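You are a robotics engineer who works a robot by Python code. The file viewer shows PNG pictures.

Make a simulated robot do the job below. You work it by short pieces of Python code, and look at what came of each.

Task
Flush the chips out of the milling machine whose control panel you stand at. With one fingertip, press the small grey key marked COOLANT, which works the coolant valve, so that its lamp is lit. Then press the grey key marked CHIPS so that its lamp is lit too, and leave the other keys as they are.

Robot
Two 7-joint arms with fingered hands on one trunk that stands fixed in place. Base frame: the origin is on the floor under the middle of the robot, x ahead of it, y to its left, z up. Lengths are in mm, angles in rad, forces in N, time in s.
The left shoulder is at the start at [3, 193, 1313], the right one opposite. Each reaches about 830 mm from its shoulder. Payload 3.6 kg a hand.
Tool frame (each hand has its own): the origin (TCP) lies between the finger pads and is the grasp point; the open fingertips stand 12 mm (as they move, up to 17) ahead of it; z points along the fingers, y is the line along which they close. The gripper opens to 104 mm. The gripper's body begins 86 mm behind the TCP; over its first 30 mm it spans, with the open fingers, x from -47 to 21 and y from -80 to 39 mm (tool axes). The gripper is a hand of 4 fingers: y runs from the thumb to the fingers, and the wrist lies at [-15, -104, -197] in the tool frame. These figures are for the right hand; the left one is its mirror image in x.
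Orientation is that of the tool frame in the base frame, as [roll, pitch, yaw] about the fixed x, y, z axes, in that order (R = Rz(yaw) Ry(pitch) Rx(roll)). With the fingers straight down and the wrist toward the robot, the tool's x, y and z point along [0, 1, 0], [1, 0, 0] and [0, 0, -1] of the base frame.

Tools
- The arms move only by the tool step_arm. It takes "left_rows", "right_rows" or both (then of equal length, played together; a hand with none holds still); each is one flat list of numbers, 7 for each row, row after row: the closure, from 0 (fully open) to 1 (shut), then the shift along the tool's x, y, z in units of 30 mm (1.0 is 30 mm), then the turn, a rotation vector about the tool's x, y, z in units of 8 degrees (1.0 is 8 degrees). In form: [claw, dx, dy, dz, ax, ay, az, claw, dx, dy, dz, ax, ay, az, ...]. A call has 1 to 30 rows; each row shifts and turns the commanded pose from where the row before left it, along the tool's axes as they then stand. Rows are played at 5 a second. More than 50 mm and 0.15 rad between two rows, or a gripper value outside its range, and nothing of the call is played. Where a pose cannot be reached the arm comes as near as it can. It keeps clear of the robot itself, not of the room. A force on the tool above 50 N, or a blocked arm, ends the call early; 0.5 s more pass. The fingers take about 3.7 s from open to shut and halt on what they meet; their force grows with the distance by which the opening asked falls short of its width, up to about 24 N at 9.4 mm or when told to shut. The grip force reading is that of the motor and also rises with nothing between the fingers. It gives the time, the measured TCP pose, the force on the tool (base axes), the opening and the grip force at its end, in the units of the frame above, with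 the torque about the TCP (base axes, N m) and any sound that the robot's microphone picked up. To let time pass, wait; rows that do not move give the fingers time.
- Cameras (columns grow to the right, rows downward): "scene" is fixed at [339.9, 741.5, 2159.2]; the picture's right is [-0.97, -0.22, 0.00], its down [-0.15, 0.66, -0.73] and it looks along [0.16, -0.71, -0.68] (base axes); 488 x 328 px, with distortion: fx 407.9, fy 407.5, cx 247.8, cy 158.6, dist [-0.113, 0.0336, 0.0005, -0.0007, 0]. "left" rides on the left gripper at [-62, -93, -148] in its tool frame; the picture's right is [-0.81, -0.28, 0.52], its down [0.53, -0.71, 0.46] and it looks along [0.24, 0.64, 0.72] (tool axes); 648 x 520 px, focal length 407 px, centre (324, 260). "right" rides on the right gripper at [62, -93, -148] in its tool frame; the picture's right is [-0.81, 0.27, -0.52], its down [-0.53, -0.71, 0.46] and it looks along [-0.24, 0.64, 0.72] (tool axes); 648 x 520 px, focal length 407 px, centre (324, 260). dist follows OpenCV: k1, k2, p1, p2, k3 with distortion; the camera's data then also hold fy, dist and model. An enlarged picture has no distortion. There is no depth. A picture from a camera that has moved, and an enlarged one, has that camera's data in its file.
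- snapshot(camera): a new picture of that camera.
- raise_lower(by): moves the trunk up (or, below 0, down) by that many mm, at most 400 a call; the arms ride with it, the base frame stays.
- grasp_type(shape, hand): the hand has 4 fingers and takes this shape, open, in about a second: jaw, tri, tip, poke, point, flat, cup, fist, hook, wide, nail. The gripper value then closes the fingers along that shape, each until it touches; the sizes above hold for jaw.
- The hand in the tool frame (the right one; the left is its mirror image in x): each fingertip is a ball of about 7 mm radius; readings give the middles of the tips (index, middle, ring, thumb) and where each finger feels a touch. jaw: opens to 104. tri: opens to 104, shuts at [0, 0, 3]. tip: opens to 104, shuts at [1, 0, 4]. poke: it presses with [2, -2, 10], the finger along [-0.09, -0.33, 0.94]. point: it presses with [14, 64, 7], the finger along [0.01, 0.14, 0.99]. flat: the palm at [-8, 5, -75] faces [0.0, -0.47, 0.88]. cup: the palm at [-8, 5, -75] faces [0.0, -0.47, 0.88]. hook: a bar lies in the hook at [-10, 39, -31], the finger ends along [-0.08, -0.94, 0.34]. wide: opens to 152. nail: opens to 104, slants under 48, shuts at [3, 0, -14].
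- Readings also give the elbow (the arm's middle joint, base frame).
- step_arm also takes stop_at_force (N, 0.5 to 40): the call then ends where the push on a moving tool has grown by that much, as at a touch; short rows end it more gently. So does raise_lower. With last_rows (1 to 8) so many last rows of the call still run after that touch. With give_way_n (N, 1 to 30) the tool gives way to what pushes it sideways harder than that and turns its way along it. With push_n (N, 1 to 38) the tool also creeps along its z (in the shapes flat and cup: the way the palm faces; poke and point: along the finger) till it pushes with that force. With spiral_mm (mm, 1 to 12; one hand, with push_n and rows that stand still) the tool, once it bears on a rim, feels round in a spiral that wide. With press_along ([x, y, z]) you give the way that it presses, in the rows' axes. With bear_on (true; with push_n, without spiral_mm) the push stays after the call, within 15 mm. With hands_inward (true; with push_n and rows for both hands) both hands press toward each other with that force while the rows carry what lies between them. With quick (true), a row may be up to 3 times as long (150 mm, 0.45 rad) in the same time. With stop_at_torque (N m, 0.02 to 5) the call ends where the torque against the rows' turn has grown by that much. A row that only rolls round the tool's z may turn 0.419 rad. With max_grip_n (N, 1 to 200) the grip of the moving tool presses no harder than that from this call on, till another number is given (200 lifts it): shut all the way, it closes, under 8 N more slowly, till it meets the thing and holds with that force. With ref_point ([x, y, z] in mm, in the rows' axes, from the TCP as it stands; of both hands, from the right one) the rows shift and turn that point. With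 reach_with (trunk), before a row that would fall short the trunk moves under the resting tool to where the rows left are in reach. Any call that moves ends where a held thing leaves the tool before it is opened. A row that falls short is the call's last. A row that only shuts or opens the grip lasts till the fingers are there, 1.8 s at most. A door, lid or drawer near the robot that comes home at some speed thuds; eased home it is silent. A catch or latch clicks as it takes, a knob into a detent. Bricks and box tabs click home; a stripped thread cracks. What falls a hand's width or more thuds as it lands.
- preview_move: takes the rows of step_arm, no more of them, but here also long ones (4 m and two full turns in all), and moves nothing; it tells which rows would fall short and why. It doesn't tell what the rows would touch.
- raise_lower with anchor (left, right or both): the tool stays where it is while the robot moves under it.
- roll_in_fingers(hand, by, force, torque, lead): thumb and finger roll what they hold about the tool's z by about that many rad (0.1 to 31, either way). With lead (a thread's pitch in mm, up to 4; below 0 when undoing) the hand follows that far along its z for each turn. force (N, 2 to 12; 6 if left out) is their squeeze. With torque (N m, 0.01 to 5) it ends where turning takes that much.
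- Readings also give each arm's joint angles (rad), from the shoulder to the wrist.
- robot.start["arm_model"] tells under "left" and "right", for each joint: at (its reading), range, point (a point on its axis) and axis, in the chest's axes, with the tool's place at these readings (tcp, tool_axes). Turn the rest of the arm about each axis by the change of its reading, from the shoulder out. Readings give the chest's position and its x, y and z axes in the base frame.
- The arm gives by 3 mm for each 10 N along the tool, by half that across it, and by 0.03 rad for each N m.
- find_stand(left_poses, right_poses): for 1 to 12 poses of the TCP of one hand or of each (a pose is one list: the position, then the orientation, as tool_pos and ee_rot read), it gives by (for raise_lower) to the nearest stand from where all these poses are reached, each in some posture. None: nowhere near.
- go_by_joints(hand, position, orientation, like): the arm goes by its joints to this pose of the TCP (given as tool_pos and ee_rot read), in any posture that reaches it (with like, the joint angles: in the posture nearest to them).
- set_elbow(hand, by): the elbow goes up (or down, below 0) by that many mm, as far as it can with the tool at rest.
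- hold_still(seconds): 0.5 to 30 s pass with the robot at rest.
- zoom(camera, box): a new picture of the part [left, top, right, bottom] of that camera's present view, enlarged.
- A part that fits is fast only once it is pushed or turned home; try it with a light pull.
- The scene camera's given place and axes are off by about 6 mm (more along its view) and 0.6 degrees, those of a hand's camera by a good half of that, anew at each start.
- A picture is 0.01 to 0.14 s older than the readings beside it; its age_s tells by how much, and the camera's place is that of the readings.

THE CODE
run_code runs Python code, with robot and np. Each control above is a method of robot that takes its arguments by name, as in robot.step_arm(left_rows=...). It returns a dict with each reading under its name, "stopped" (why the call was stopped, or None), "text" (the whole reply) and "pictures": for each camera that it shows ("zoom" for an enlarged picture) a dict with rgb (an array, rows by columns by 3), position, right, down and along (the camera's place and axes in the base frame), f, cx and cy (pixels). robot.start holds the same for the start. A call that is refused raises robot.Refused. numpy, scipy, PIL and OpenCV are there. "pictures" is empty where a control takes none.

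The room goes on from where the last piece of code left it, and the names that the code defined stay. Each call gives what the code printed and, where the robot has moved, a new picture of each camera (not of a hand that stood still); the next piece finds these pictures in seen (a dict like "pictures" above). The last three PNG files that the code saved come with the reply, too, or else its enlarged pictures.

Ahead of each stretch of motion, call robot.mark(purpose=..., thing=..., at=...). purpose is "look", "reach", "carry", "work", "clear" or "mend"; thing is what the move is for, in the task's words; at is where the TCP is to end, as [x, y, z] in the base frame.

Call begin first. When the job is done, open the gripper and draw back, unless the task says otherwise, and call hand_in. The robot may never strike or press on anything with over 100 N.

Request:
begin()

```text
The code runs in /workdir/runs/start0.
t: 0.0
left_tool_pos: [235.6, 264.3, 1616.2]
left_ee_rot: [3.141, -0.001, 1.569]
left_force: [0.9, -0.4, 0.6]
left_ft_torque: [-0.01, -0.02, -0.01]
left_finger_gap: 103.6
left_finger_force: 0.0
left_shape: jaw
left_fingertips: [[-6.2, 58.2, 3.2], [11.5, 58.4, 4.2], [28.2, 60.9, -0.4], [-0.4, -58.7, 2.5]]
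left_joint angles: [0.188, 2.459, 0.974, 1.23, 2.222, -1.918, 0.433]
left_elbow: [-0.2, 369.7, 1572.1]
right_tool_pos: [290.2, -8.7, 1617.4]
right_ee_rot: [-3.141, -0.001, 1.571]
right_force: [-0.2, 0.2, 0.6]
right_ft_torque: [0.04, -0.01, -0.03]
right_finger_gap: 103.6
right_finger_force: 0.0
right_shape: jaw
right_fingertips: [[6.2, 58.0, 3.4], [-11.2, 58.6, 4.5], [-28.1, 58.4, -0.1], [0.5, -59.5, 1.8]]
right_joint angles: [2.882, 0.152, -1.513, 0.96, -1.182, 1.981, -2.234]
right_elbow: [115.9, -211.2, 1602.3]
trunk travel left (down, up): [-536.0, 0.0]
chest position: [-17.0, 0.4, 1314.7]
chest axes: [[0.993, 0.0, -0.1183], [0.0, 1.0, 0.0], [0.1183, 0.0, 0.993]]
at 0 s; pictures: scene, right, left
```

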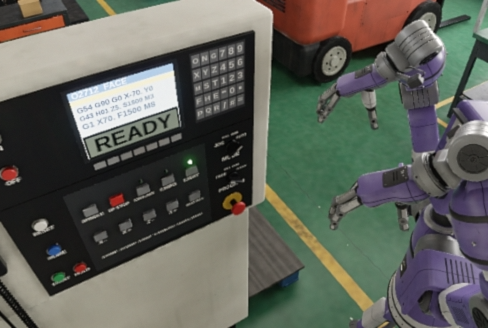

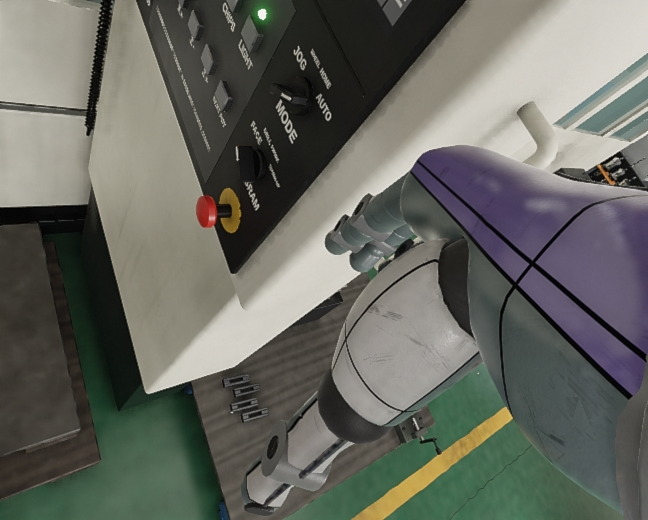

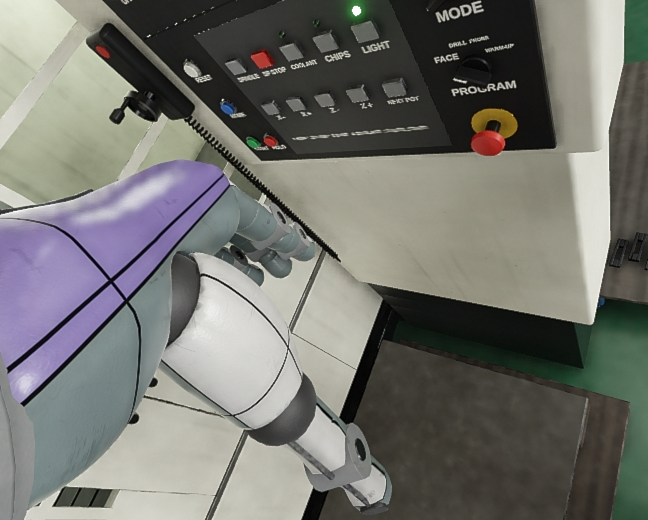

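```python
import numpy as np, cv2
from PIL import Image
S=robot.start
for k,v in S['pictures'].items():
    print(k,{a:b for a,b in v.items() if a!='rgb'})
print(S['arm_model'])
z1=robot.zoom(camera='scene',box=[60,140,230,270])
z2=robot.zoom(camera='left',box=[210,0,450,170])
z3=robot.zoom(camera='right',box=[150,0,330,150])
for i,z in enumerate([z1,z2,z3]):
    p=z['pictures']['zoom']
    print({a:b for a,b in p.items() if a!='rgb'},p['rgb'].shape)
    Image.fromarray(p['rgb']).save(f'z{i}.png')
```

```text
scene {'position': array([ 339.9,  741.5, 2159.2]), 'right': array([-0.9746, -0.224 ,  0.    ]), 'down': array([-0.1523,  0.6625, -0.7334]), 'along': array([ 0.1643, -0.7148, -0.6798]), 'f': 407.9, 'cx': 247.8, 'cy': 158.6, 'fy': 407.5, 'dist': array([-0.113 ,  0.0336,  0.0005, -0.0007,  0.    ]), 'model': 'radial', 'age_s': 0.134}
right {'position': array([ 199.5,   53.6, 1762.6]), 'right': array([ 0.2745, -0.8117,  0.5156]), 'down': array([-0.7134, -0.5315, -0.4566]), 'along': array([ 0.6446, -0.2425, -0.725 ]), 'f': 406.8, 'cx': 324.0, 'cy': 260.0, 'age_s': 0.131}
left {'position': array([ 141.5,  203.4, 1763.7]), 'right': array([-0.2762, -0.8101, -0.5173]), 'down': array([-0.7127,  0.5337, -0.4552]), 'along': array([ 0.6448,  0.2429, -0.7247]), 'f': 406.8, 'cx': 324.0, 'cy': 260.0, 'age_s': 0.131}
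{'left': {'at': [0.18815, 2.45969, 0.97424, 1.23046, 2.22146, -1.91724, 0.43319], 'range': [[-1.15192, 2.96706], [-0.40143, 2.56563], [-2.56563, 2.56563], [0.03491, 2.51327], [-2.86234, 2.86234], [-2.00713, 2.00713], [-3.00197, 3.00197]], 'point': [[20.0, 124.6, 0.0], [20.0, 192.6, 0.0], [6.4, 251.6, 71.4], [-12.1, 370.5, 256.0], [14.5, 357.7, 348.0], [88.9, 280.3, 511.8], [127.0, 280.3, 472.2]], 'axis': [[0.0, -1.0, 0.0], [0.9823, 0.0, 0.1871], [0.1452, -0.6302, -0.7627], [0.8789, 0.4362, -0.1931], [-0.3798, 0.395, -0.8365], [-0.3027, -0.9075, -0.2911], [-0.6932, 0.0, 0.7208]], 'slides': [False, False, False, False, False, False, False], 'tcp': [216.2, 265.3, 328.5], 'tool_axes': [[0.0002, 1.0, 0.0002], [0.9928, -0.0002, 0.1198], [0.1198, 0.0001, -0.9928]]}, 'right': {'at': [2.88101, 0.15254, -1.51268, 0.96011, -1.18211, 1.98077, -2.23385], 'range': [[-1.15192, 2.96706], [-0.40143, 2.56563], [-2.56563, 2.56563], [0.03491, 2.51327], [-2.86234, 2.86234], [-2.00713, 2.00713], [-3.00197, 3.00197]], 'point': [[20.0, -124.6, 0.0], [20.0, -192.6, 0.0], [43.8, -206.8, 89.4], [98.9, -211.3, 302.7], [117.5, -164.9, 385.5], [143.3, -23.7, 518.6], [181.4, -23.6, 478.9]], 'axis': [[0.0, -1.0, 0.0], [0.9662, 0.0, -0.2576], [0.2546, -0.152, 0.955], [-0.9669, -0.0575, 0.2486], [0.132, 0.7212, 0.68], [-0.5685, 0.617, -0.5441], [0.6921, 0.0012, -0.7218]], 'slides': [False, False, False, False, False, False, False], 'tcp': [270.4, -8.4, 335.2], 'tool_axes': [[0.0005, 1.0, 0.0022], [0.993, -0.0008, 0.1183], [0.1183, 0.0021, -0.993]]}}
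{'position': array([ 339.9,  741.5, 2159.2]), 'right': array([-0.9746, -0.224 ,  0.    ]), 'down': array([-0.1523,  0.6625, -0.7334]), 'along': array([ 0.1643, -0.7148, -0.6798]), 'f': 997.0, 'cx': 502.3, 'cy': 46.5, 'age_s': 0.134} (327, 488, 3)
{'position': array([ 141.5,  203.4, 1763.7]), 'right': array([-0.2762, -0.8101, -0.5173]), 'down': array([-0.7127,  0.5337, -0.4552]), 'along': array([ 0.6448,  0.2429, -0.7247]), 'f': 1098.5, 'cx': 307.8, 'cy': 702.0, 'age_s': 0.131} (520, 648, 3)
{'position': array([ 199.5,   53.6, 1762.6]), 'right': array([ 0.2745, -0.8117,  0.5156]), 'down': array([-0.7134, -0.5315, -0.4566]), 'along': array([ 0.6446, -0.2425, -0.725 ]), 'f': 1410.4, 'cx': 615.2, 'cy': 901.3, 'age_s': 0.131} (520, 648, 3)
at 0 s; pictures: z0.png, z1.png, z2.png
```

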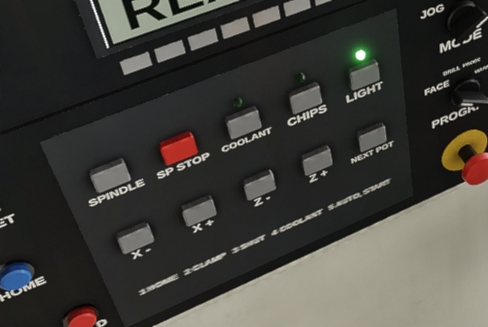

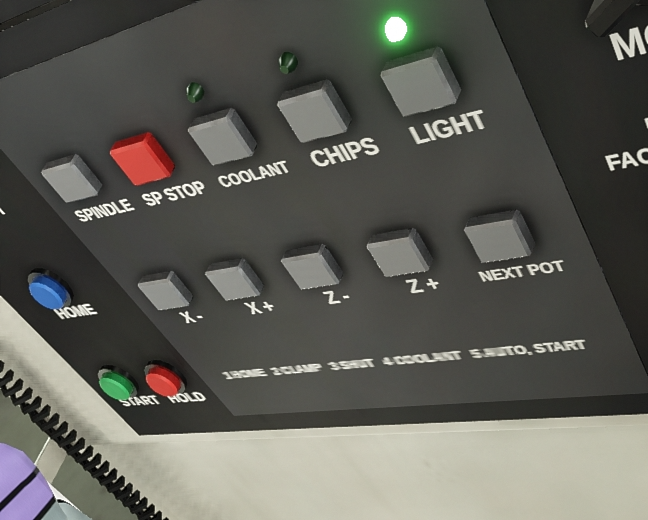

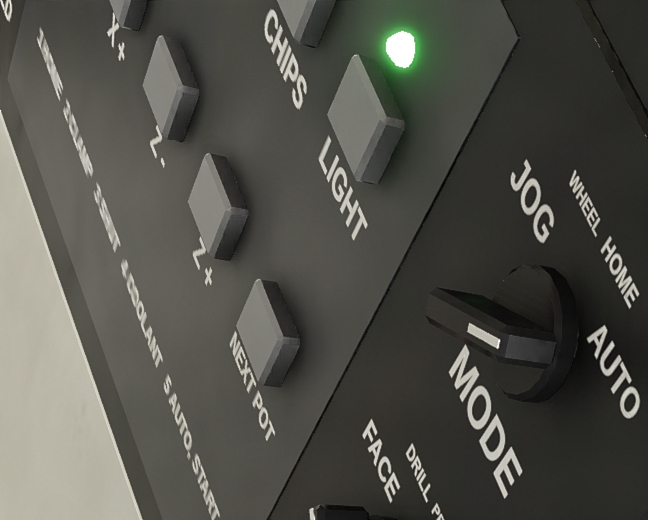

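```python
Z={}
Z['s']=robot.zoom(camera='scene',box=[125,150,215,210])['pictures']['zoom']
Z['l']=robot.zoom(camera='left',box=[270,0,410,112])['pictures']['zoom']
Z['r']=robot.zoom(camera='right',box=[165,0,305,112])['pictures']['zoom']
for k,p in Z.items():
    print(k,{a:b for a,b in p.items() if a!='rgb'},p['rgb'].shape)
    im=Image.fromarray(p['rgb']); im=im.resize((im.width*2,im.height*2),Image.LANCZOS); im.save(f'zz{k}.png')
```

```text
s {'position': array([ 339.9,  741.5, 2159.2]), 'right': array([-0.9746, -0.224 ,  0.    ]), 'down': array([-0.1523,  0.6625, -0.7334]), 'along': array([ 0.1643, -0.7148, -0.6798]), 'f': 2178.7, 'cx': 663.4, 'cy': 47.9, 'age_s': 0.134} (327, 488, 3)
l {'position': array([ 141.5,  203.4, 1763.7]), 'right': array([-0.2762, -0.8101, -0.5173]), 'down': array([-0.7127,  0.5337, -0.4552]), 'along': array([ 0.6448,  0.2429, -0.7247]), 'f': 1883.1, 'cx': 249.9, 'cy': 1203.4, 'age_s': 0.131} (520, 648, 3)
r {'position': array([ 199.5,   53.6, 1762.6]), 'right': array([ 0.2745, -0.8117,  0.5156]), 'down': array([-0.7134, -0.5315, -0.4566]), 'along': array([ 0.6446, -0.2425, -0.725 ]), 'f': 1883.1, 'cx': 735.9, 'cy': 1203.4, 'age_s': 0.131} (520, 648, 3)
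at 0 s; pictures: zzs.png, zzl.png, zzr.png
```

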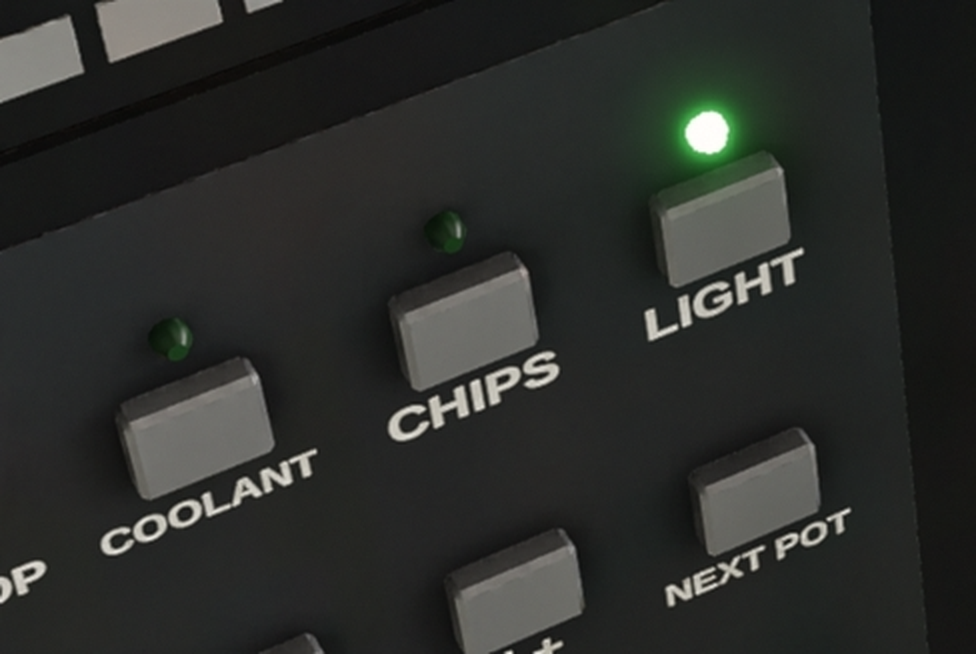

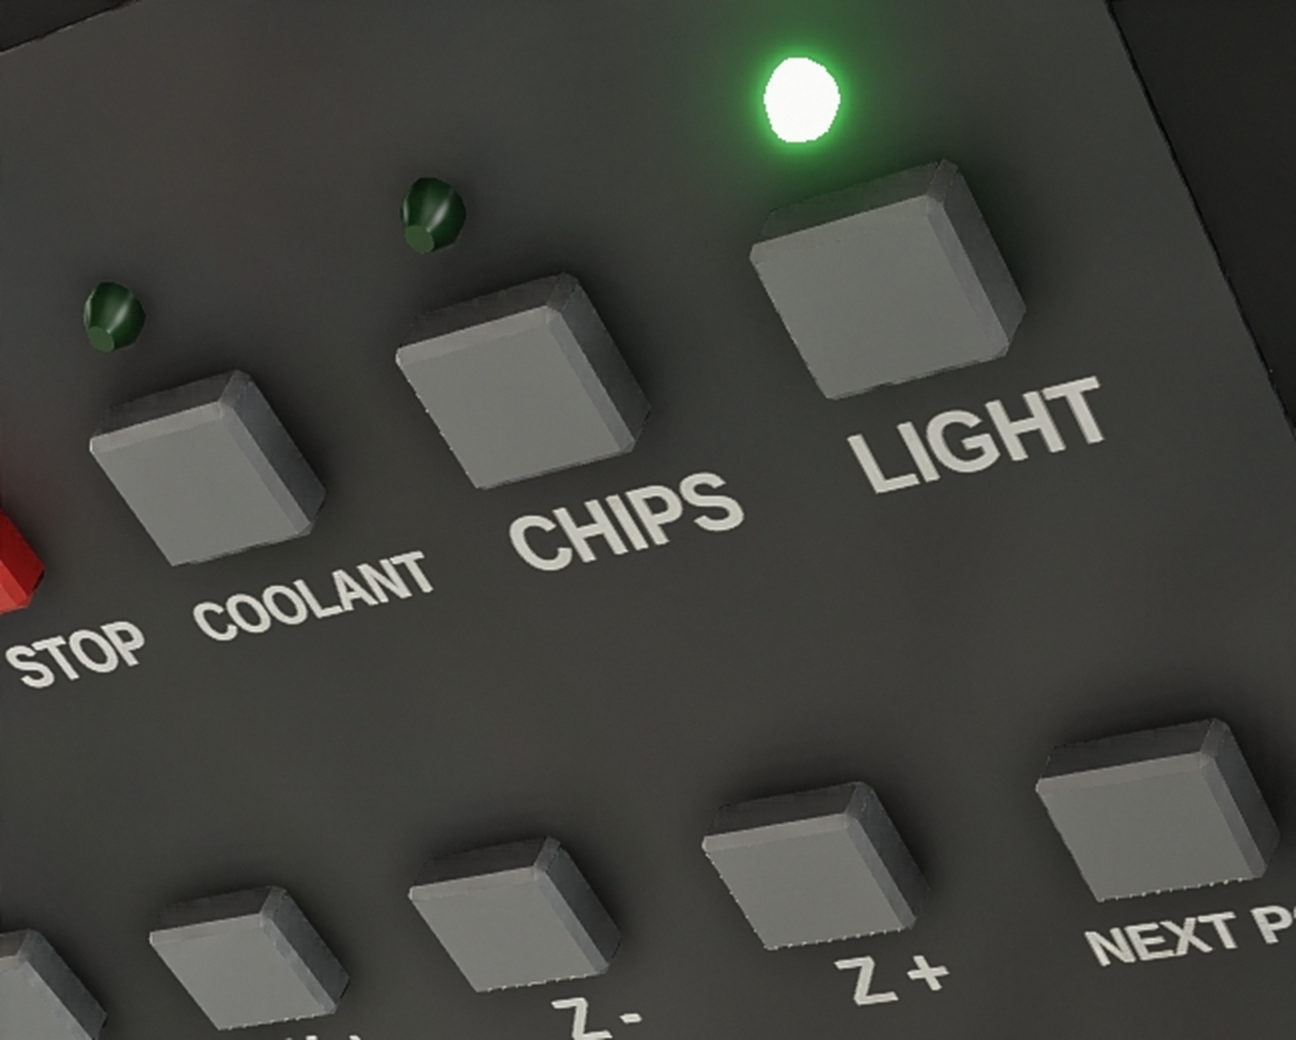

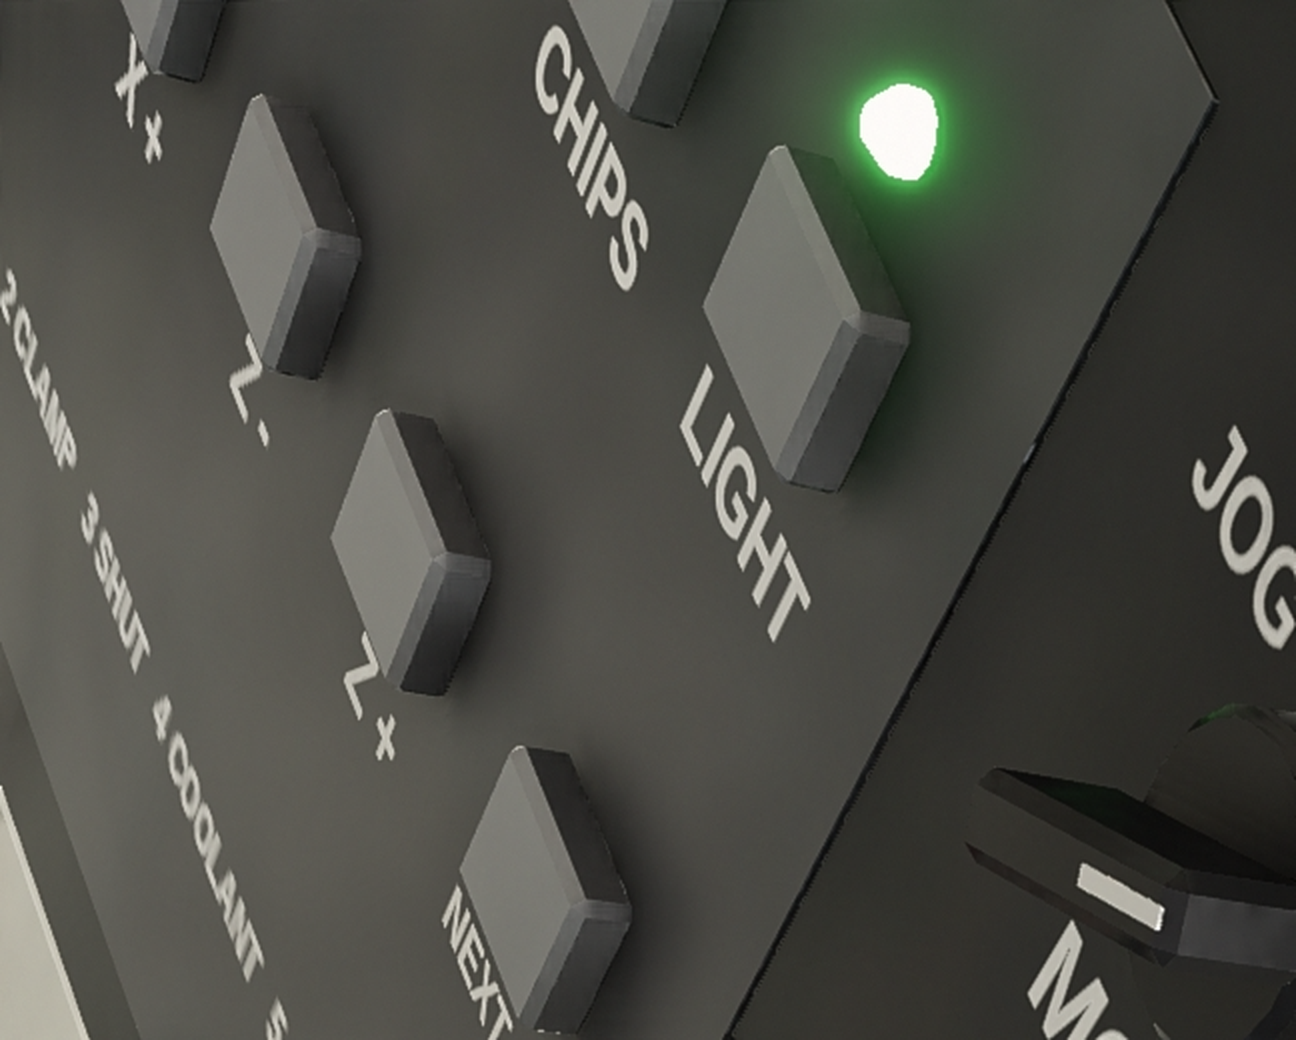

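```python
def ray(p,u,v):
    d=p['along']+p['right']*(u-p['cx'])/p['f']+p['down']*(v-p['cy'])/p.get('fy',p['f'])
    return np.array(p['position'],float),d/np.linalg.norm(d)
def tri(rays,w=None):
    A=np.zeros((3,3));b=np.zeros(3)
    for i,(o,d) in enumerate(rays):
        M=(np.eye(3)-np.outer(d,d))*(1 if w is None else w[i]);A+=M;b+=M@o
    x=np.linalg.solve(A,b)
    return x,[round(float(np.linalg.norm(np.cross(x-o,d))),1) for o,d in rays]
def proj(p,X):
    d=np.array(X)-p['position'];z=d@p['along']
    return np.array([p['cx']+p['f']*(d@p['right'])/z,p['cy']+p['f']*(d@p['down'])/z])
obs={'COOL':{'l':(197,491),'s':(199,441)},'CHIPS':{'l':(511,407),'s':(469,334)},
'LIGHT':{'l':(876,306),'s':(726,232),'r':(775,313)},'NEXT':{'l':(1148,833),'s':(760,503),'r':(516,887)},
'Z+':{'l':(804,889),'s':(519,605),'r':(382,549)},'Z-':{'l':(504,935),'r':(257,232)},'lamp':{'l':(802,100),'s':(707,132),'r':(900,131)}}
P={}
for n,o in obs.items():
    rs={k:ray(Z[k],u/2,v/2) for k,(u,v) in o.items()}
    P[n],e=tri(list(rs.values()),[{'l':1,'r':1,'s':0.15}[k] for k in rs])
    print(n,P[n].round(1),e)
    if len(rs)==3:
        for a,b in ['lr','ls','rs']: 
            x,e=tri([rs[a],rs[b]]);print('   ',a+b,x.round(1),e)
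```

```text
COOL [ 687.2  222.7 1524.5] [0.1, 0.9]
CHIPS [ 646.5  182.2 1524.4] [0.0, 0.2]
LIGHT [ 611.2  139.5 1524.1] [2.3, 5.2, 2.9]
    lr [ 620.3  139.8 1519.5] [2.1, 2.1]
    ls [ 605.8  141.6 1524.2] [0.5, 0.5]
    rs [ 607.7  139.5 1525.7] [3.5, 3.5]
NEXT [ 611.3  139.8 1438.9] [2.2, 4.6, 2.7]
    lr [ 619.5  140.1 1433.1] [2.0, 2.0]
    ls [ 606.2  141.5 1439.7] [0.3, 0.3]
    rs [ 608.1  139.8 1441.1] [3.1, 3.1]
Z+ [ 652.3  181.  1438.9] [2.6, 4.4, 2.9]
    lr [ 663.2  182.2 1431.9] [2.2, 2.2]
    ls [ 647.   182.2 1440.1] [0.4, 0.4]
    rs [ 649.   180.2 1441.6] [2.8, 2.8]
Z- [ 705.5  224.1 1431.9] [2.3, 2.3]
lamp [ 613.8  135.9 1548.5] [2.2, 4.8, 2.8]
    lr [ 622.6  136.1 1544.5] [2.0, 2.0]
    ls [ 608.7  137.9 1548.5] [0.3, 0.3]
    rs [ 610.4  135.8 1550. ] [3.2, 3.2]
at 0 s; pictures: none, as the robot has not moved
```

```python
from scipy.spatial.transform import Rotation as Rot, Slerp
def Rof(e): return Rot.from_euler('xyz',e).as_matrix()
def rows_from(poses,p0,R0,claw=0.0):
    out=[];p=np.array(p0,float);R=R0
    for q,Q in poses:
        out+=[claw]+list(R.T@(q-p)/30)+list(np.degrees(Rot.from_matrix(R.T@Q).as_rotvec())/8)
        p,R=q,Q
    return [float(x) for x in out]
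def path(p0,R0,p1,R1,N):
    rv=Rot.from_matrix(R0.T@R1).as_rotvec();o=[]
    for i in range(1,N+1):
        t=i/N;s=t*t*(3-2*t)
        o.append((np.array(p0)+(np.array(p1)-np.array(p0))*s,R0@Rot.from_rotvec(rv*s).as_matrix()))
    return o
nin=np.array([1,-1,0])/2**.5; lft=np.array([1,1,0])/2**.5; up=np.array([0,0,1.])
fd=np.array([0.09,-0.33,0.94]);fd/=np.linalg.norm(fd); tip=np.array([-2,-2,10.])
def Rpress(roll,ax=fd):
    ax=ax/np.linalg.norm(ax)
    yb=np.cos(roll)*up+np.sin(roll)*lft
    B=np.c_[np.cross(yb,nin),yb,nin]
    yt=np.array([0,1.,0]);yt-=ax*(yt@ax);yt/=np.linalg.norm(yt)
    T=np.c_[np.cross(yt,ax),yt,ax]
    return B@T.T
p0=np.array(S['left_tool_pos']);R0=Rof(S['left_ee_rot'])
K=np.array([690,222,1523.5])
for roll in [0,30,60,90]:
    R1=Rpress(np.radians(roll))
    p1=K-nin*60-R1@tip
    ps=path(p0,R0,p1,R1,22)+[(p1+nin*35,R1),(p1+nin*70,R1),(p1+nin*35-lft*57,R1),(p1+nin*70-lft*57,R1)]
    r=robot.preview_move(left_rows=rows_from(ps,p0,R0))
    print(roll,np.degrees(Rot.from_matrix(R0.T@R1).magnitude()).round(),(p1+R1@[15,-104,-197]).round(),r['text'])
print(r.keys())
```

```text
0 117.0 [ 561.  403. 1360.] left hand would fall short: row 15, 16, 17, 18, 19, 20, 21, 22, 23, 24, 25, 26 (row 15: joint 1, 5 at its end (1 is at the shoulder); short by 24.0 mm and 0.122 rad; another posture of the arm reaches the last pose; with reach_with the robot looks for a place from which the rows are in reach)
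left fingertips at the last pose, as now bent (base frame): [[636.0, 193.0, 1578.0], [650.0, 203.0, 1580.0], [660.0, 217.0, 1580.0], [668.0, 170.0, 1467.0]]
30 110.0 [ 499.  342. 1363.] left hand would fall short: row 17, 18, 19, 20, 21, 22, 23, 24, 25, 26 (row 17: joint 1, 7 at its end (1 is at the shoulder); short by 20.0 mm and 0.087 rad; another posture of the arm reaches the last pose; with reach_with the robot looks for a place from which the rows are in reach)
left fingertips at the last pose, as now bent (base frame): [[656.0, 212.0, 1572.0], [668.0, 222.0, 1565.0], [677.0, 234.0, 1557.0], [648.0, 150.0, 1474.0]]
60 107.0 [ 448.  290. 1410.] left hand would fall short: row 20, 21, 22, 23, 24, 25, 26 (row 20: joint 1, 7 at its end (1 is at the shoulder); short by 10.0 mm and 0.052 rad; another posture of the arm reaches the last pose; with reach_with the robot looks for a place from which the rows are in reach)
left fingertips at the last pose, as now bent (base frame): [[671.0, 227.0, 1554.0], [679.0, 233.0, 1540.0], [684.0, 241.0, 1525.0], [632.0, 135.0, 1493.0]]
90 111.0 [ 419.  261. 1487.] every row is in reach
left fingertips at the last pose, as now bent (base frame): [[677.0, 233.0, 1527.0], [680.0, 233.0, 1510.0], [678.0, 235.0, 1493.0], [626.0, 128.0, 1521.0]]
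dict_keys(['stopped', 'text', 'every row is in reach', 'left fingertips at the last pose, as now bent (base frame)', 'pictures'])
at 0 s; pictures: scene
```

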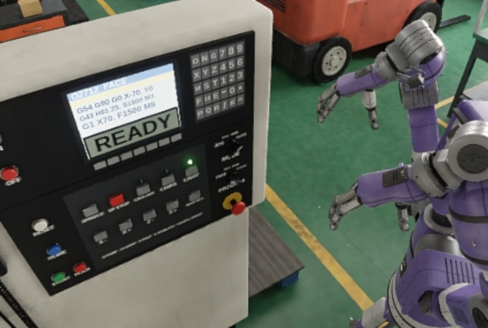

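```python
M=S['arm_model']['left']
print([k for k in S.keys()])
Cp=np.array(S['chest position']);CA=np.array(S['chest axes']).T
def fk(q):
    R=np.eye(3);t=np.zeros(3);pts=[]
    for i in range(7):
        a=np.array(M['axis'][i]);a/=np.linalg.norm(a);pt=np.array(M['point'][i])
        pts.append(Cp+CA@(R@pt+t))
        Ri=Rot.from_rotvec(a*(q[i]-M['at'][i])).as_matrix()
        t=R@(pt-Ri@pt)+t;R=R@Ri
    return Cp+CA@(R@M['tcp']+t),CA@R@np.array(M['tool_axes']).T,pts
lo,hi=np.array(M['range']).T
from scipy.optimize import least_squares
def ik(p,R,q0):
    def f(q):
        a,B,_=fk(q);return np.r_[(a-p)/200,Rot.from_matrix(B@R.T).as_rotvec(),0.01*(q-q0)]
    s=least_squares(f,np.clip(q0,lo+1e-4,hi-1e-4),bounds=(lo,hi));return s.x,np.linalg.norm(s.fun[:6])
for roll,ax in [(80,fd),(90,fd),(105,fd),(120,fd),(90,np.array([0.05,-0.17,0.98])),(105,np.array([0.05,-0.17,0.98]))]:
    R1=Rpress(np.radians(roll),ax);p1=K-nin*60-R1@tip
    ps=path(p0,R0,p1,R1,22)+[(p1+nin*35,R1),(p1+nin*70,R1),(p1+nin*35-lft*57,R1),(p1+nin*70-lft*57,R1)]
    q=np.array(S['left_joint angles']);mm=9
    for p,R in ps:
        q,e=ik(p,R,q);mm=min(mm,np.min(np.minimum(q-lo,hi-q)))
    r=robot.preview_move(left_rows=rows_from(ps,p0,R0))
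    print(roll,ax.round(2),q.round(2),round(e,4),round(mm,2),'elbow',fk(q)[2][3].round(),r['text'].split('\n')[0])
```

```text
['stopped', 'text', 't', 'left_tool_pos', 'left_ee_rot', 'left_force', 'left_ft_torque', 'left_finger_gap', 'left_finger_force', 'left_shape', 'left_fingertips', 'left_joint angles', 'left_elbow', 'right_tool_pos', 'right_ee_rot', 'right_force', 'right_ft_torque', 'right_finger_gap', 'right_finger_force', 'right_shape', 'right_fingertips', 'right_joint angles', 'right_elbow', 'trunk travel left (down, up)', 'chest position', 'chest axes', 'pictures', 'arm_model']
80 [ 0.09 -0.33  0.94] [-1.11  2.4   1.55  1.62  0.12 -1.07  3.  ] 0.0 0.0 elbow [ 239.  382. 1396.] every row is in reach
90 [ 0.09 -0.33  0.94] [-1.02  2.43  1.51  1.6   0.36 -1.11  3.  ] 0.0 0.0 elbow [ 235.  376. 1417.] every row is in reach
105 [ 0.09 -0.33  0.94] [-0.89  2.47  1.44  1.52  0.72 -1.13  3.  ] 0.0 0.0 elbow [ 227.  363. 1450.] every row is in reach
120 [ 0.09 -0.33  0.94] [-0.76  2.54  1.34  1.37  1.1  -1.11  2.96] 0.0 0.0 elbow [ 218.  347. 1480.] every row is in reach
90 [ 0.05 -0.17  0.98] [-0.87  2.37  1.31  1.58  0.5  -0.82  3.  ] 0.0 0.0 elbow [ 210.  390. 1441.] every row is in reach
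105 [ 0.05 -0.17  0.98] [-0.7   2.44  1.14  1.5   0.9  -0.79  3.  ] 0.0 0.0 elbow [ 197.  375. 1478.] every row is in reach
at 0 s; pictures: scene
```

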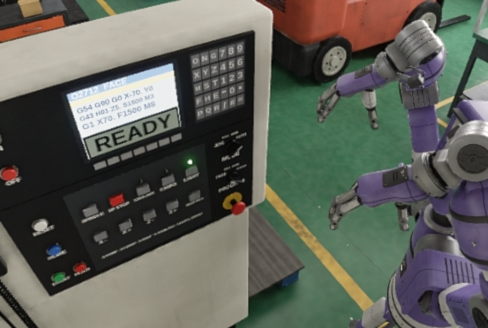

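```python
R1=Rpress(np.radians(105),np.array([0.07,-0.25,0.965]));p1=K-nin*50-R1@tip
rows=rows_from(path(p0,R0,p1,R1,22),p0,R0)
pv=robot.preview_move(left_rows=rows);print(pv['text'])
assert 'every row is in reach' in pv['text']
robot.mark(purpose='reach',thing='grey key marked COOLANT',at=[float(x) for x in p1])
g=robot.grasp_type(shape='poke',hand='left');print(g['text'])
pa=np.array(g['left_tool_pos']);Ra=Rof(g['left_ee_rot'])
r=robot.step_arm(left_rows=rows_from(path(pa,Ra,p1,R1,22),pa,Ra));print(r['text'])
print(p1,Rot.from_matrix(R1).as_euler('xyz'))
```

```text
every row is in reach
left fingertips at the last pose, as now bent (base frame): [[679.0, 313.0, 1512.0], [678.0, 310.0, 1496.0], [673.0, 309.0, 1479.0], [621.0, 214.0, 1536.0]]
t: 1.6
left_tool_pos: [235.4, 264.3, 1616.2]
left_ee_rot: [3.141, -0.001, 1.569]
left_force: [0.5, 0.1, -0.1]
left_ft_torque: [-0.04, -0.02, 0.0]
left_finger_gap: 0.0
left_finger_force: 0.0
left_shape: poke
left_fingertips: [[-0.9, 7.3, 4.6], [9.2, -4.4, -45.3], [24.8, -6.3, -50.5], [-11.1, 0.3, -37.7]]
left_joint angles: [0.188, 2.459, 0.974, 1.23, 2.222, -1.918, 0.433]
left_elbow: [-0.2, 369.7, 1572.1]
right_tool_pos: [290.0, -8.6, 1617.4]
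right_ee_rot: [-3.141, -0.001, 1.571]
right_force: [0.4, 0.2, 0.7]
right_ft_torque: [0.01, 0.02, -0.02]
right_finger_gap: 103.6
right_finger_force: 0.1
right_shape: jaw
right_fingertips: [[6.2, 58.0, 3.4], [-11.2, 58.6, 4.5], [-28.1, 58.4, -0.1], [0.5, -59.5, 1.8]]
right_joint angles: [2.882, 0.152, -1.513, 0.96, -1.182, 1.981, -2.234]
right_elbow: [115.9, -211.2, 1602.3]
trunk travel left (down, up): [-536.0, 0.0]
chest position: [-17.1, 0.4, 1314.7]
chest axes: [[0.993, 0.0, -0.1182], [0.0, 1.0, 0.0], [0.1182, 0.0, 0.993]]
t: 6.5
left_tool_pos: [648.4, 263.9, 1519.9]
left_ee_rot: [-1.536, 1.319, -2.055]
left_force: [0.0, 0.0, 1.0]
left_ft_torque: [0.01, -0.04, 0.0]
left_finger_gap: 0.0
left_finger_force: 0.0
left_shape: poke
left_fingertips: [[-3.3, -1.3, 2.3], [9.1, -3.7, -47.0], [25.0, -7.3, -54.8], [-5.7, -2.9, -41.5]]
left_joint angles: [-0.586, 2.356, 0.946, 1.487, 0.927, -0.696, 3.0]
left_elbow: [168.7, 398.6, 1482.5]
right_tool_pos: [289.9, -8.6, 1617.1]
right_ee_rot: [-3.141, -0.001, 1.571]
right_force: [0.0, -0.5, -0.2]
right_ft_torque: [0.02, 0.0, 0.01]
right_finger_gap: 103.6
right_finger_force: 0.0
right_shape: jaw
right_fingertips: [[6.2, 58.0, 3.4], [-11.2, 58.6, 4.5], [-28.1, 58.4, -0.1], [0.5, -59.5, 1.8]]
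right_joint angles: [2.871, 0.154, -1.508, 0.963, -1.187, 1.981, -2.232]
right_elbow: [115.3, -207.8, 1604.8]
left joints allow a turn about the tool's z of: [1.222, -1.396]
trunk travel left (down, up): [-536.0, 0.0]
chest position: [-18.3, -0.2, 1316.3]
chest axes: [[0.9935, 0.0, -0.1138], [0.0, 1.0, 0.0001], [0.1138, -0.0001, 0.9935]]
[ 646.70726041  263.58395878 1521.00962468] [-1.54963363  1.31744977 -2.07295079]
at 6 s; pictures: scene, left
```

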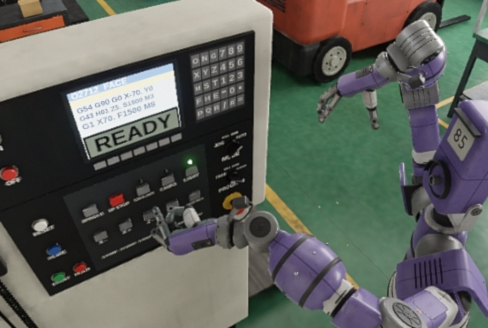

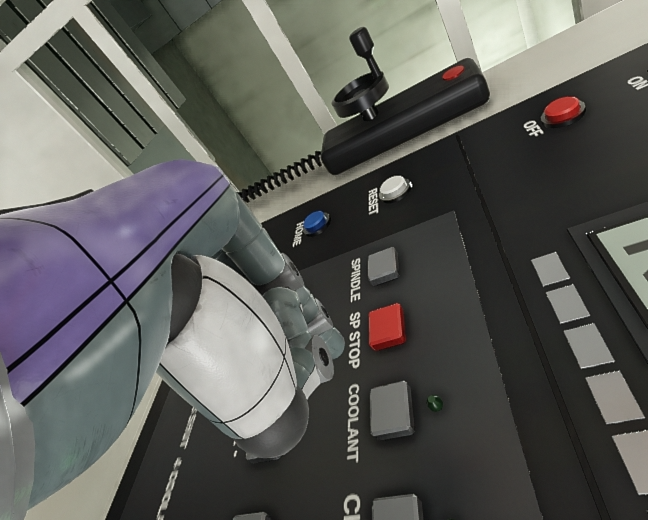

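```python
Z['l2']=robot.zoom(camera='left',box=[260,290,546,520])['pictures']['zoom']
Z['s2']=robot.zoom(camera='scene',box=[110,160,230,240])['pictures']['zoom']
pm=np.array(r['left_tool_pos']);Rm=Rof(r['left_ee_rot']);ball=pm+Rm@np.array(r['left_fingertips'][0])
print('ball',ball)
for k in ['l2','s2']:
    p=Z[k];im=cv2.resize(p['rgb'],None,fx=2,fy=2,interpolation=cv2.INTER_LANCZOS4)
    for X,c in [(K,(255,255,0)),(P['COOL'],(0,255,255)),(ball,(255,0,255))]:
        uv=proj(p,X)*2;print(k,uv.round());cv2.circle(im,tuple(int(a) for a in uv),3,c,-1)
    Image.fromarray(im).save(f'zz{k}.png')
```

```text
ball [ 650.15528161  262.39651726 1523.43956581]
l2 [588. 490.]
l2 [588. 490.]
l2 [348. 218.]
s2 [267. 251.]
s2 [275. 252.]
s2 [348. 392.]
at 6 s; pictures: zzl2.png, zzs2.png
```

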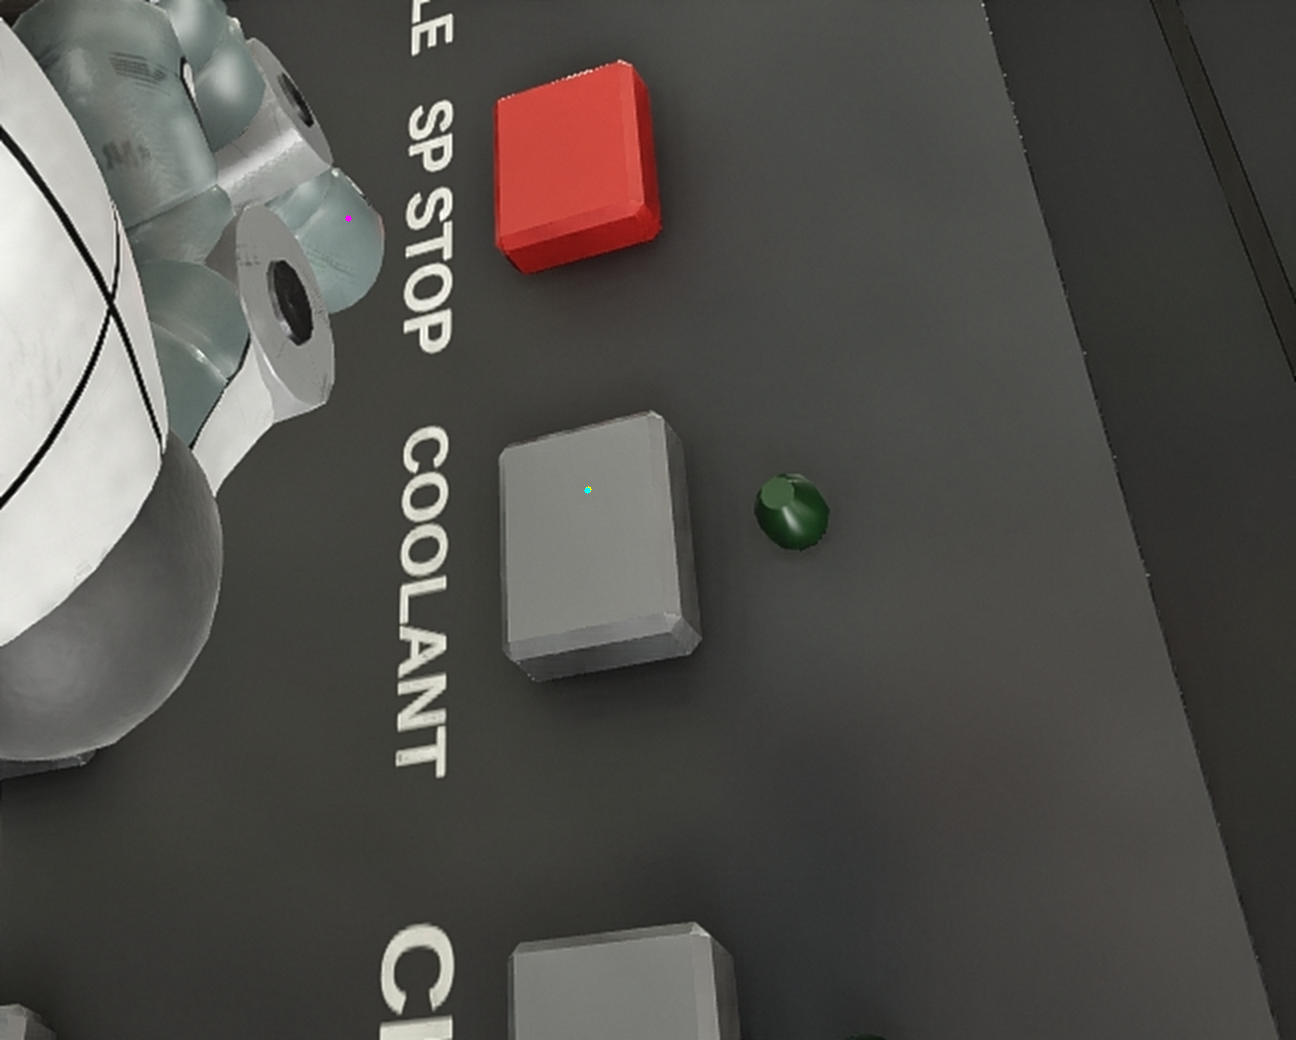

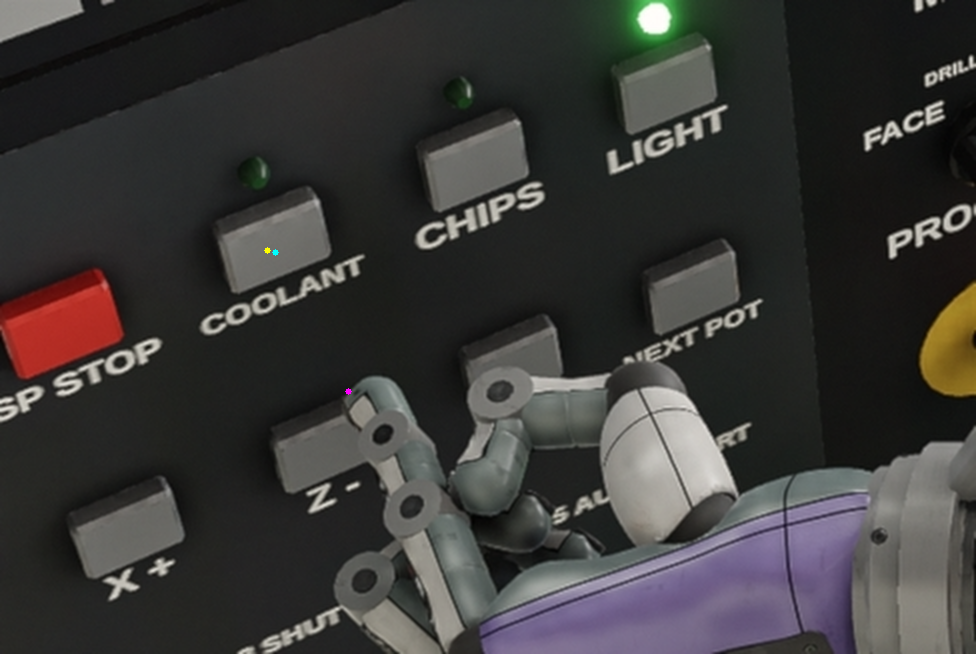

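```python
Z['l0']=z2['pictures']['zoom']
O=[(n,k,np.array(uv)/2) for n,o in obs.items() for k,uv in o.items() if n!='lamp']
O+=[('COOL','l2',np.array([581,533])/2),('STOP','l2',np.array([560,151])/2),('STOP','l0',np.array([138.,163])),('ball','l2',np.array([332,246])/2),('ball','s2',np.array([373,400])/2)]
grid={'STOP':(-1,0),'COOL':(0,0),'CHIPS':(1,0),'LIGHT':(2,0),'Z-':(0,1),'Z+':(1,1),'NEXT':(2,1)}
def pt(x,n):
    if n=='ball': return ball
    i,j=grid[n];return x[:3]-i*x[4]*np.array([np.cos(x[3]),np.sin(x[3]),0])-j*x[5]*up
def res(x):
    o=[]
    for n,k,uv in O:
        p=Z[k];c=x[6+6*'slr'.index(k[0]):][:6]
        C=np.c_[p['right'],p['down'],p['along']];C2=C@Rot.from_rotvec(c[3:]).as_matrix()
        q=dict(p,position=p['position']+C@c[:3],right=C2[:,0],down=C2[:,1],along=C2[:,2])
        X=pt(x,n);d=np.linalg.norm(X-p['position'])
        o+=list((proj(q,X)-uv)*d/p['f']/(1.5 if n=='ball' else 0.6))
    for i,s in enumerate([1,.6,.6]):
        c=x[6+6*i:][:6];o+=list(c[:3]/(np.array([4,4,7])*s))+list(c[3:]/(0.007*s))
    return np.array(o)
sol=least_squares(res,np.r_[K,np.pi/4,57,85,np.zeros(18)],x_scale='jac');x=sol.x
cov=np.linalg.inv(sol.jac.T@sol.jac)
print(x[:6].round(3),np.sqrt(np.diag(cov))[:6].round(2),sol.cost);print(x[6:].reshape(3,6).round(3));print(sol.fun.round(1))
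KC,KH=pt(x,'COOL'),pt(x,'CHIPS');print(KC,KH,[(KC-ball)@a for a in (nin,lft,up)])
```

```text
[6.965090e+02 2.185230e+02 1.521222e+03 7.820000e-01 5.826800e+01
 8.548900e+01] [1.79 0.91 1.1  0.   0.31 0.51] 5.940074014862977
[[-1.991e+00 -1.291e+00 -6.359e+00  3.000e-03 -3.000e-03 -6.000e-03]
 [ 1.301e+00 -2.257e+00  1.412e+00  3.000e-03  3.000e-03  0.000e+00]
 [-3.650e-01  1.872e+00  2.884e+00 -3.000e-03  1.000e-03 -1.000e-03]]
[-0.4 -0.6 -0.1  0.5 -0.1 -0.6 -0.1 -0.1 -0.1  0.3 -0.2 -0.7 -0.4  0.1
 -0.3  0.6  0.2 -0.1  0.3  0.2  0.1 -0.4  0.4  0.5  0.2 -0.  -0.  -0.5
 -0.  -0.1 -0.2  0.1  0.4 -0.3  0.8  0.9 -0.2  0.2 -0.5 -0.4 -0.5 -0.3
 -0.9  0.4 -0.5 -0.8  0.5 -0.9  0.3  0.7  0.8  0.1 -0.2  0.8  0.7 -0.7
  0.2 -0.3]
[ 696.50901948  218.52349591 1521.22162692] [ 655.1652531   177.46368702 1521.22162692] [np.float64(63.79995328690827), np.float64(1.7541314770481105), np.float64(-2.2179388868792103)]
at 6 s; pictures: none, as the robot has not moved
```

```python
def shift_rows(ds,R):
    o=[]
    for d in ds:o+=[0.0]+[float(a) for a in R.T@d/30]+[0.,0.,0.]
    return o
def show(r):
    print('\n'.join(l for l in r['text'].split('\n') if not l.startswith(('right','chest','trunk'))));print('stopped:',r['stopped'])
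d=KC-ball;lat=d-nin*(d@nin)
ds=[nin*5+lat/10]*10+[nin*3]+[nin*1.6]*11+[-nin*a for a in (5,10,10,5)]
robot.mark(purpose='work',thing='grey key marked COOLANT',at=[float(a) for a in pm+lat+nin*60])
r1=robot.step_arm(left_rows=shift_rows(ds,Rm),stop_at_force=6,last_rows=4);show(r1)
```

```text
t: 12.2
left_tool_pos: [669.5, 243.2, 1521.3]
left_ee_rot: [-1.54, 1.322, -2.06]
left_force: [-0.2, 0.3, -0.9]
left_ft_torque: [-0.01, -0.03, -0.04]
left_finger_gap: 0.0
left_finger_force: 0.1
left_shape: poke
left_fingertips: [[-2.1, 0.2, 3.2], [9.1, -3.7, -47.0], [25.0, -7.3, -54.8], [-5.7, -2.9, -41.5]]
left_joint angles: [-0.798, 2.384, 1.243, 1.391, 0.871, -0.798, 2.883]
left_elbow: [204.8, 384.6, 1458.2]
left joints allow a turn about the tool's z of: [1.222, -1.047]
a touch in row 19; it went on from row 23
heard: click
stopped: None
at 12 s; pictures: scene, left
```

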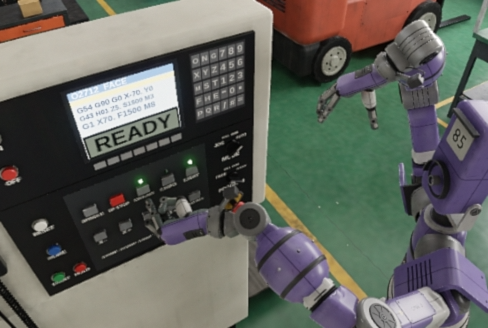

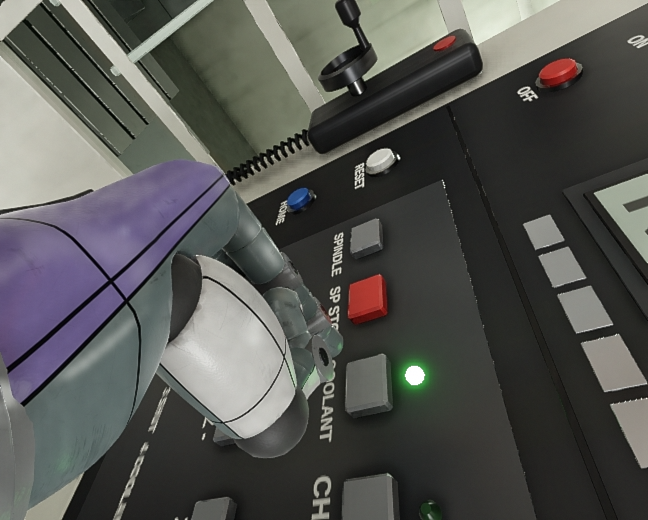

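```python
pm=np.array(r1['left_tool_pos']);Rm=Rof(r1['left_ee_rot']);b=pm+Rm@np.array(r1['left_fingertips'][0])
d=KH-b;gap=d@nin-7;lat=d-nin*(d@nin);print(gap,lat@lft,lat@up)
mv=lat+nin*(gap-18)
s=np.linspace(0,1,7);s=s*s*(3-2*s)
A=shift_rows([mv*a for a in np.diff(s)],Rm)
press=[nin*a for a in (5,5,3)]+[nin*1.6]*11+[-nin*a for a in (5,10,10,5)]
pv=robot.preview_move(left_rows=A+shift_rows(press,Rm));print(pv['text']);assert 'every row is in reach' in pv['text']
robot.mark(purpose='reach',thing='grey key marked CHIPS',at=[float(a) for a in pm+mv])
r2=robot.step_arm(left_rows=A)
pm=np.array(r2['left_tool_pos']);Rm=Rof(r2['left_ee_rot']);b=pm+Rm@np.array(r2['left_fingertips'][0])
d=KH-b;print([d@a for a in (nin,lft,up)],r2['stopped'])
assert r2['stopped'] is None and abs(d@lft)<3.5 and abs(d@up)<3.5
robot.mark(purpose='work',thing='grey key marked CHIPS',at=[float(a) for a in pm+nin*(d@nin-4)])
r3=robot.step_arm(left_rows=shift_rows(press,Rm),stop_at_force=6,last_rows=4);show(r3)
```

```text
26.460913641869972 -58.1427222020335 -2.0887513415966623
every row is in reach
left fingertips at the last pose, as now bent (base frame): [[639.0, 195.0, 1520.0], [592.0, 214.0, 1510.0], [582.0, 212.0, 1495.0], [600.0, 216.0, 1524.0]]
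[np.float64(24.19781480832624), np.float64(-1.220626316516407), np.float64(1.7112486584032922)] None
t: 18.4
left_tool_pos: [630.3, 203.2, 1518.2]
left_ee_rot: [-1.54, 1.322, -2.06]
left_force: [0.3, 0.0, -0.1]
left_ft_torque: [0.01, 0.02, 0.0]
left_finger_gap: 0.0
left_finger_force: 0.1
left_shape: poke
left_fingertips: [[-2.1, 0.2, 3.2], [9.1, -3.7, -47.0], [25.0, -7.3, -54.8], [-5.7, -2.9, -41.5]]
left_joint angles: [-0.78, 2.356, 1.299, 1.611, 0.792, -0.976, 3.004]
left_elbow: [196.3, 392.2, 1457.1]
left joints allow a turn about the tool's z of: [1.571, -0.873]
a touch in row 12; it went on from row 15
heard: click
stopped: None
at 18 s; pictures: scene, left
```

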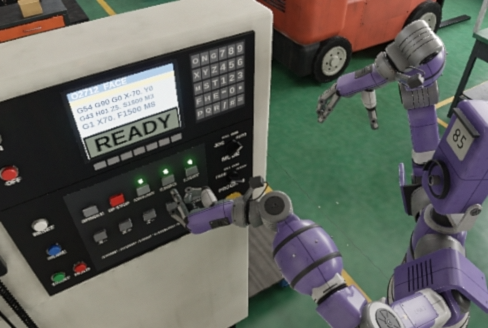

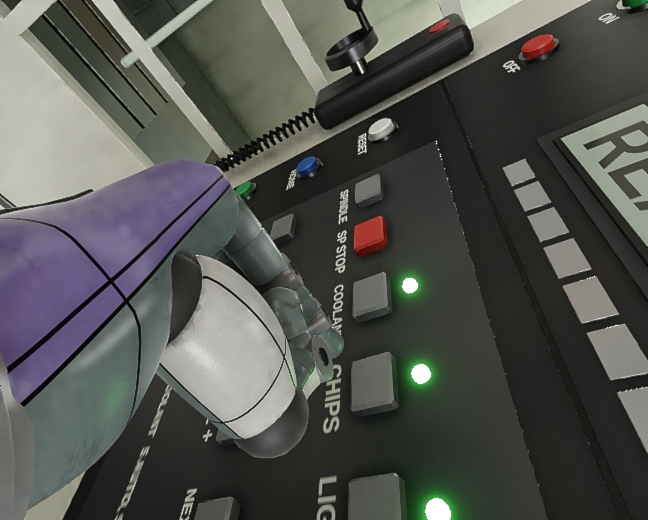

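```python
pm=np.array(r3['left_tool_pos']);Rm=Rof(r3['left_ee_rot'])
done=False
for mv,fr in [(np.array([-130,70,0.]),0),(np.array([-130,70,15.]),0.15),(np.array([-140,60,30.]),0.3)]:
    Re=Rm@Rot.from_rotvec(Rot.from_matrix(Rm.T@R0).as_rotvec()*fr).as_matrix()
    rows=rows_from(path(pm,Rm,pm+mv,Re,9),pm,Rm)
    pv=robot.preview_move(left_rows=rows);print(pv['text'])
    if 'every row is in reach' in pv['text']: done=True;break
assert done
robot.mark(purpose='clear',thing='control panel',at=[float(a) for a in pm+mv])
r4=robot.step_arm(left_rows=rows);print(r4['stopped'],r4['left_tool_pos'])
r5=robot.grasp_type(shape='jaw',hand='left');show(r5)
Image.fromarray(robot.zoom(camera='scene',box=[10,100,270,295])['pictures']['zoom']['rgb']).resize((976,654),Image.LANCZOS).save('end.png')
```

```text
every row is in reach
left fingertips at the last pose, as now bent (base frame): [[502.0, 272.0, 1520.0], [456.0, 291.0, 1510.0], [446.0, 289.0, 1495.0], [463.0, 292.0, 1524.0]]
None [500.4, 273.3, 1517.0]
t: 24.1
left_tool_pos: [500.6, 273.1, 1516.8]
left_ee_rot: [-1.54, 1.322, -2.06]
left_force: [0.5, -0.2, 0.6]
left_ft_torque: [-0.03, -0.01, 0.0]
left_finger_gap: 97.9
left_finger_force: 0.1
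left_shape: jaw
left_fingertips: [[-3.9, 57.1, 2.1], [11.0, 55.7, 5.4], [27.3, 50.9, 1.7], [0.1, -57.3, 2.7]]
left_joint angles: [-0.555, 1.932, 1.29, 2.063, 0.908, -1.114, 2.88]
left_elbow: [92.3, 477.1, 1415.8]
stopped: None
at 24 s; pictures: scene, left, end.png
```

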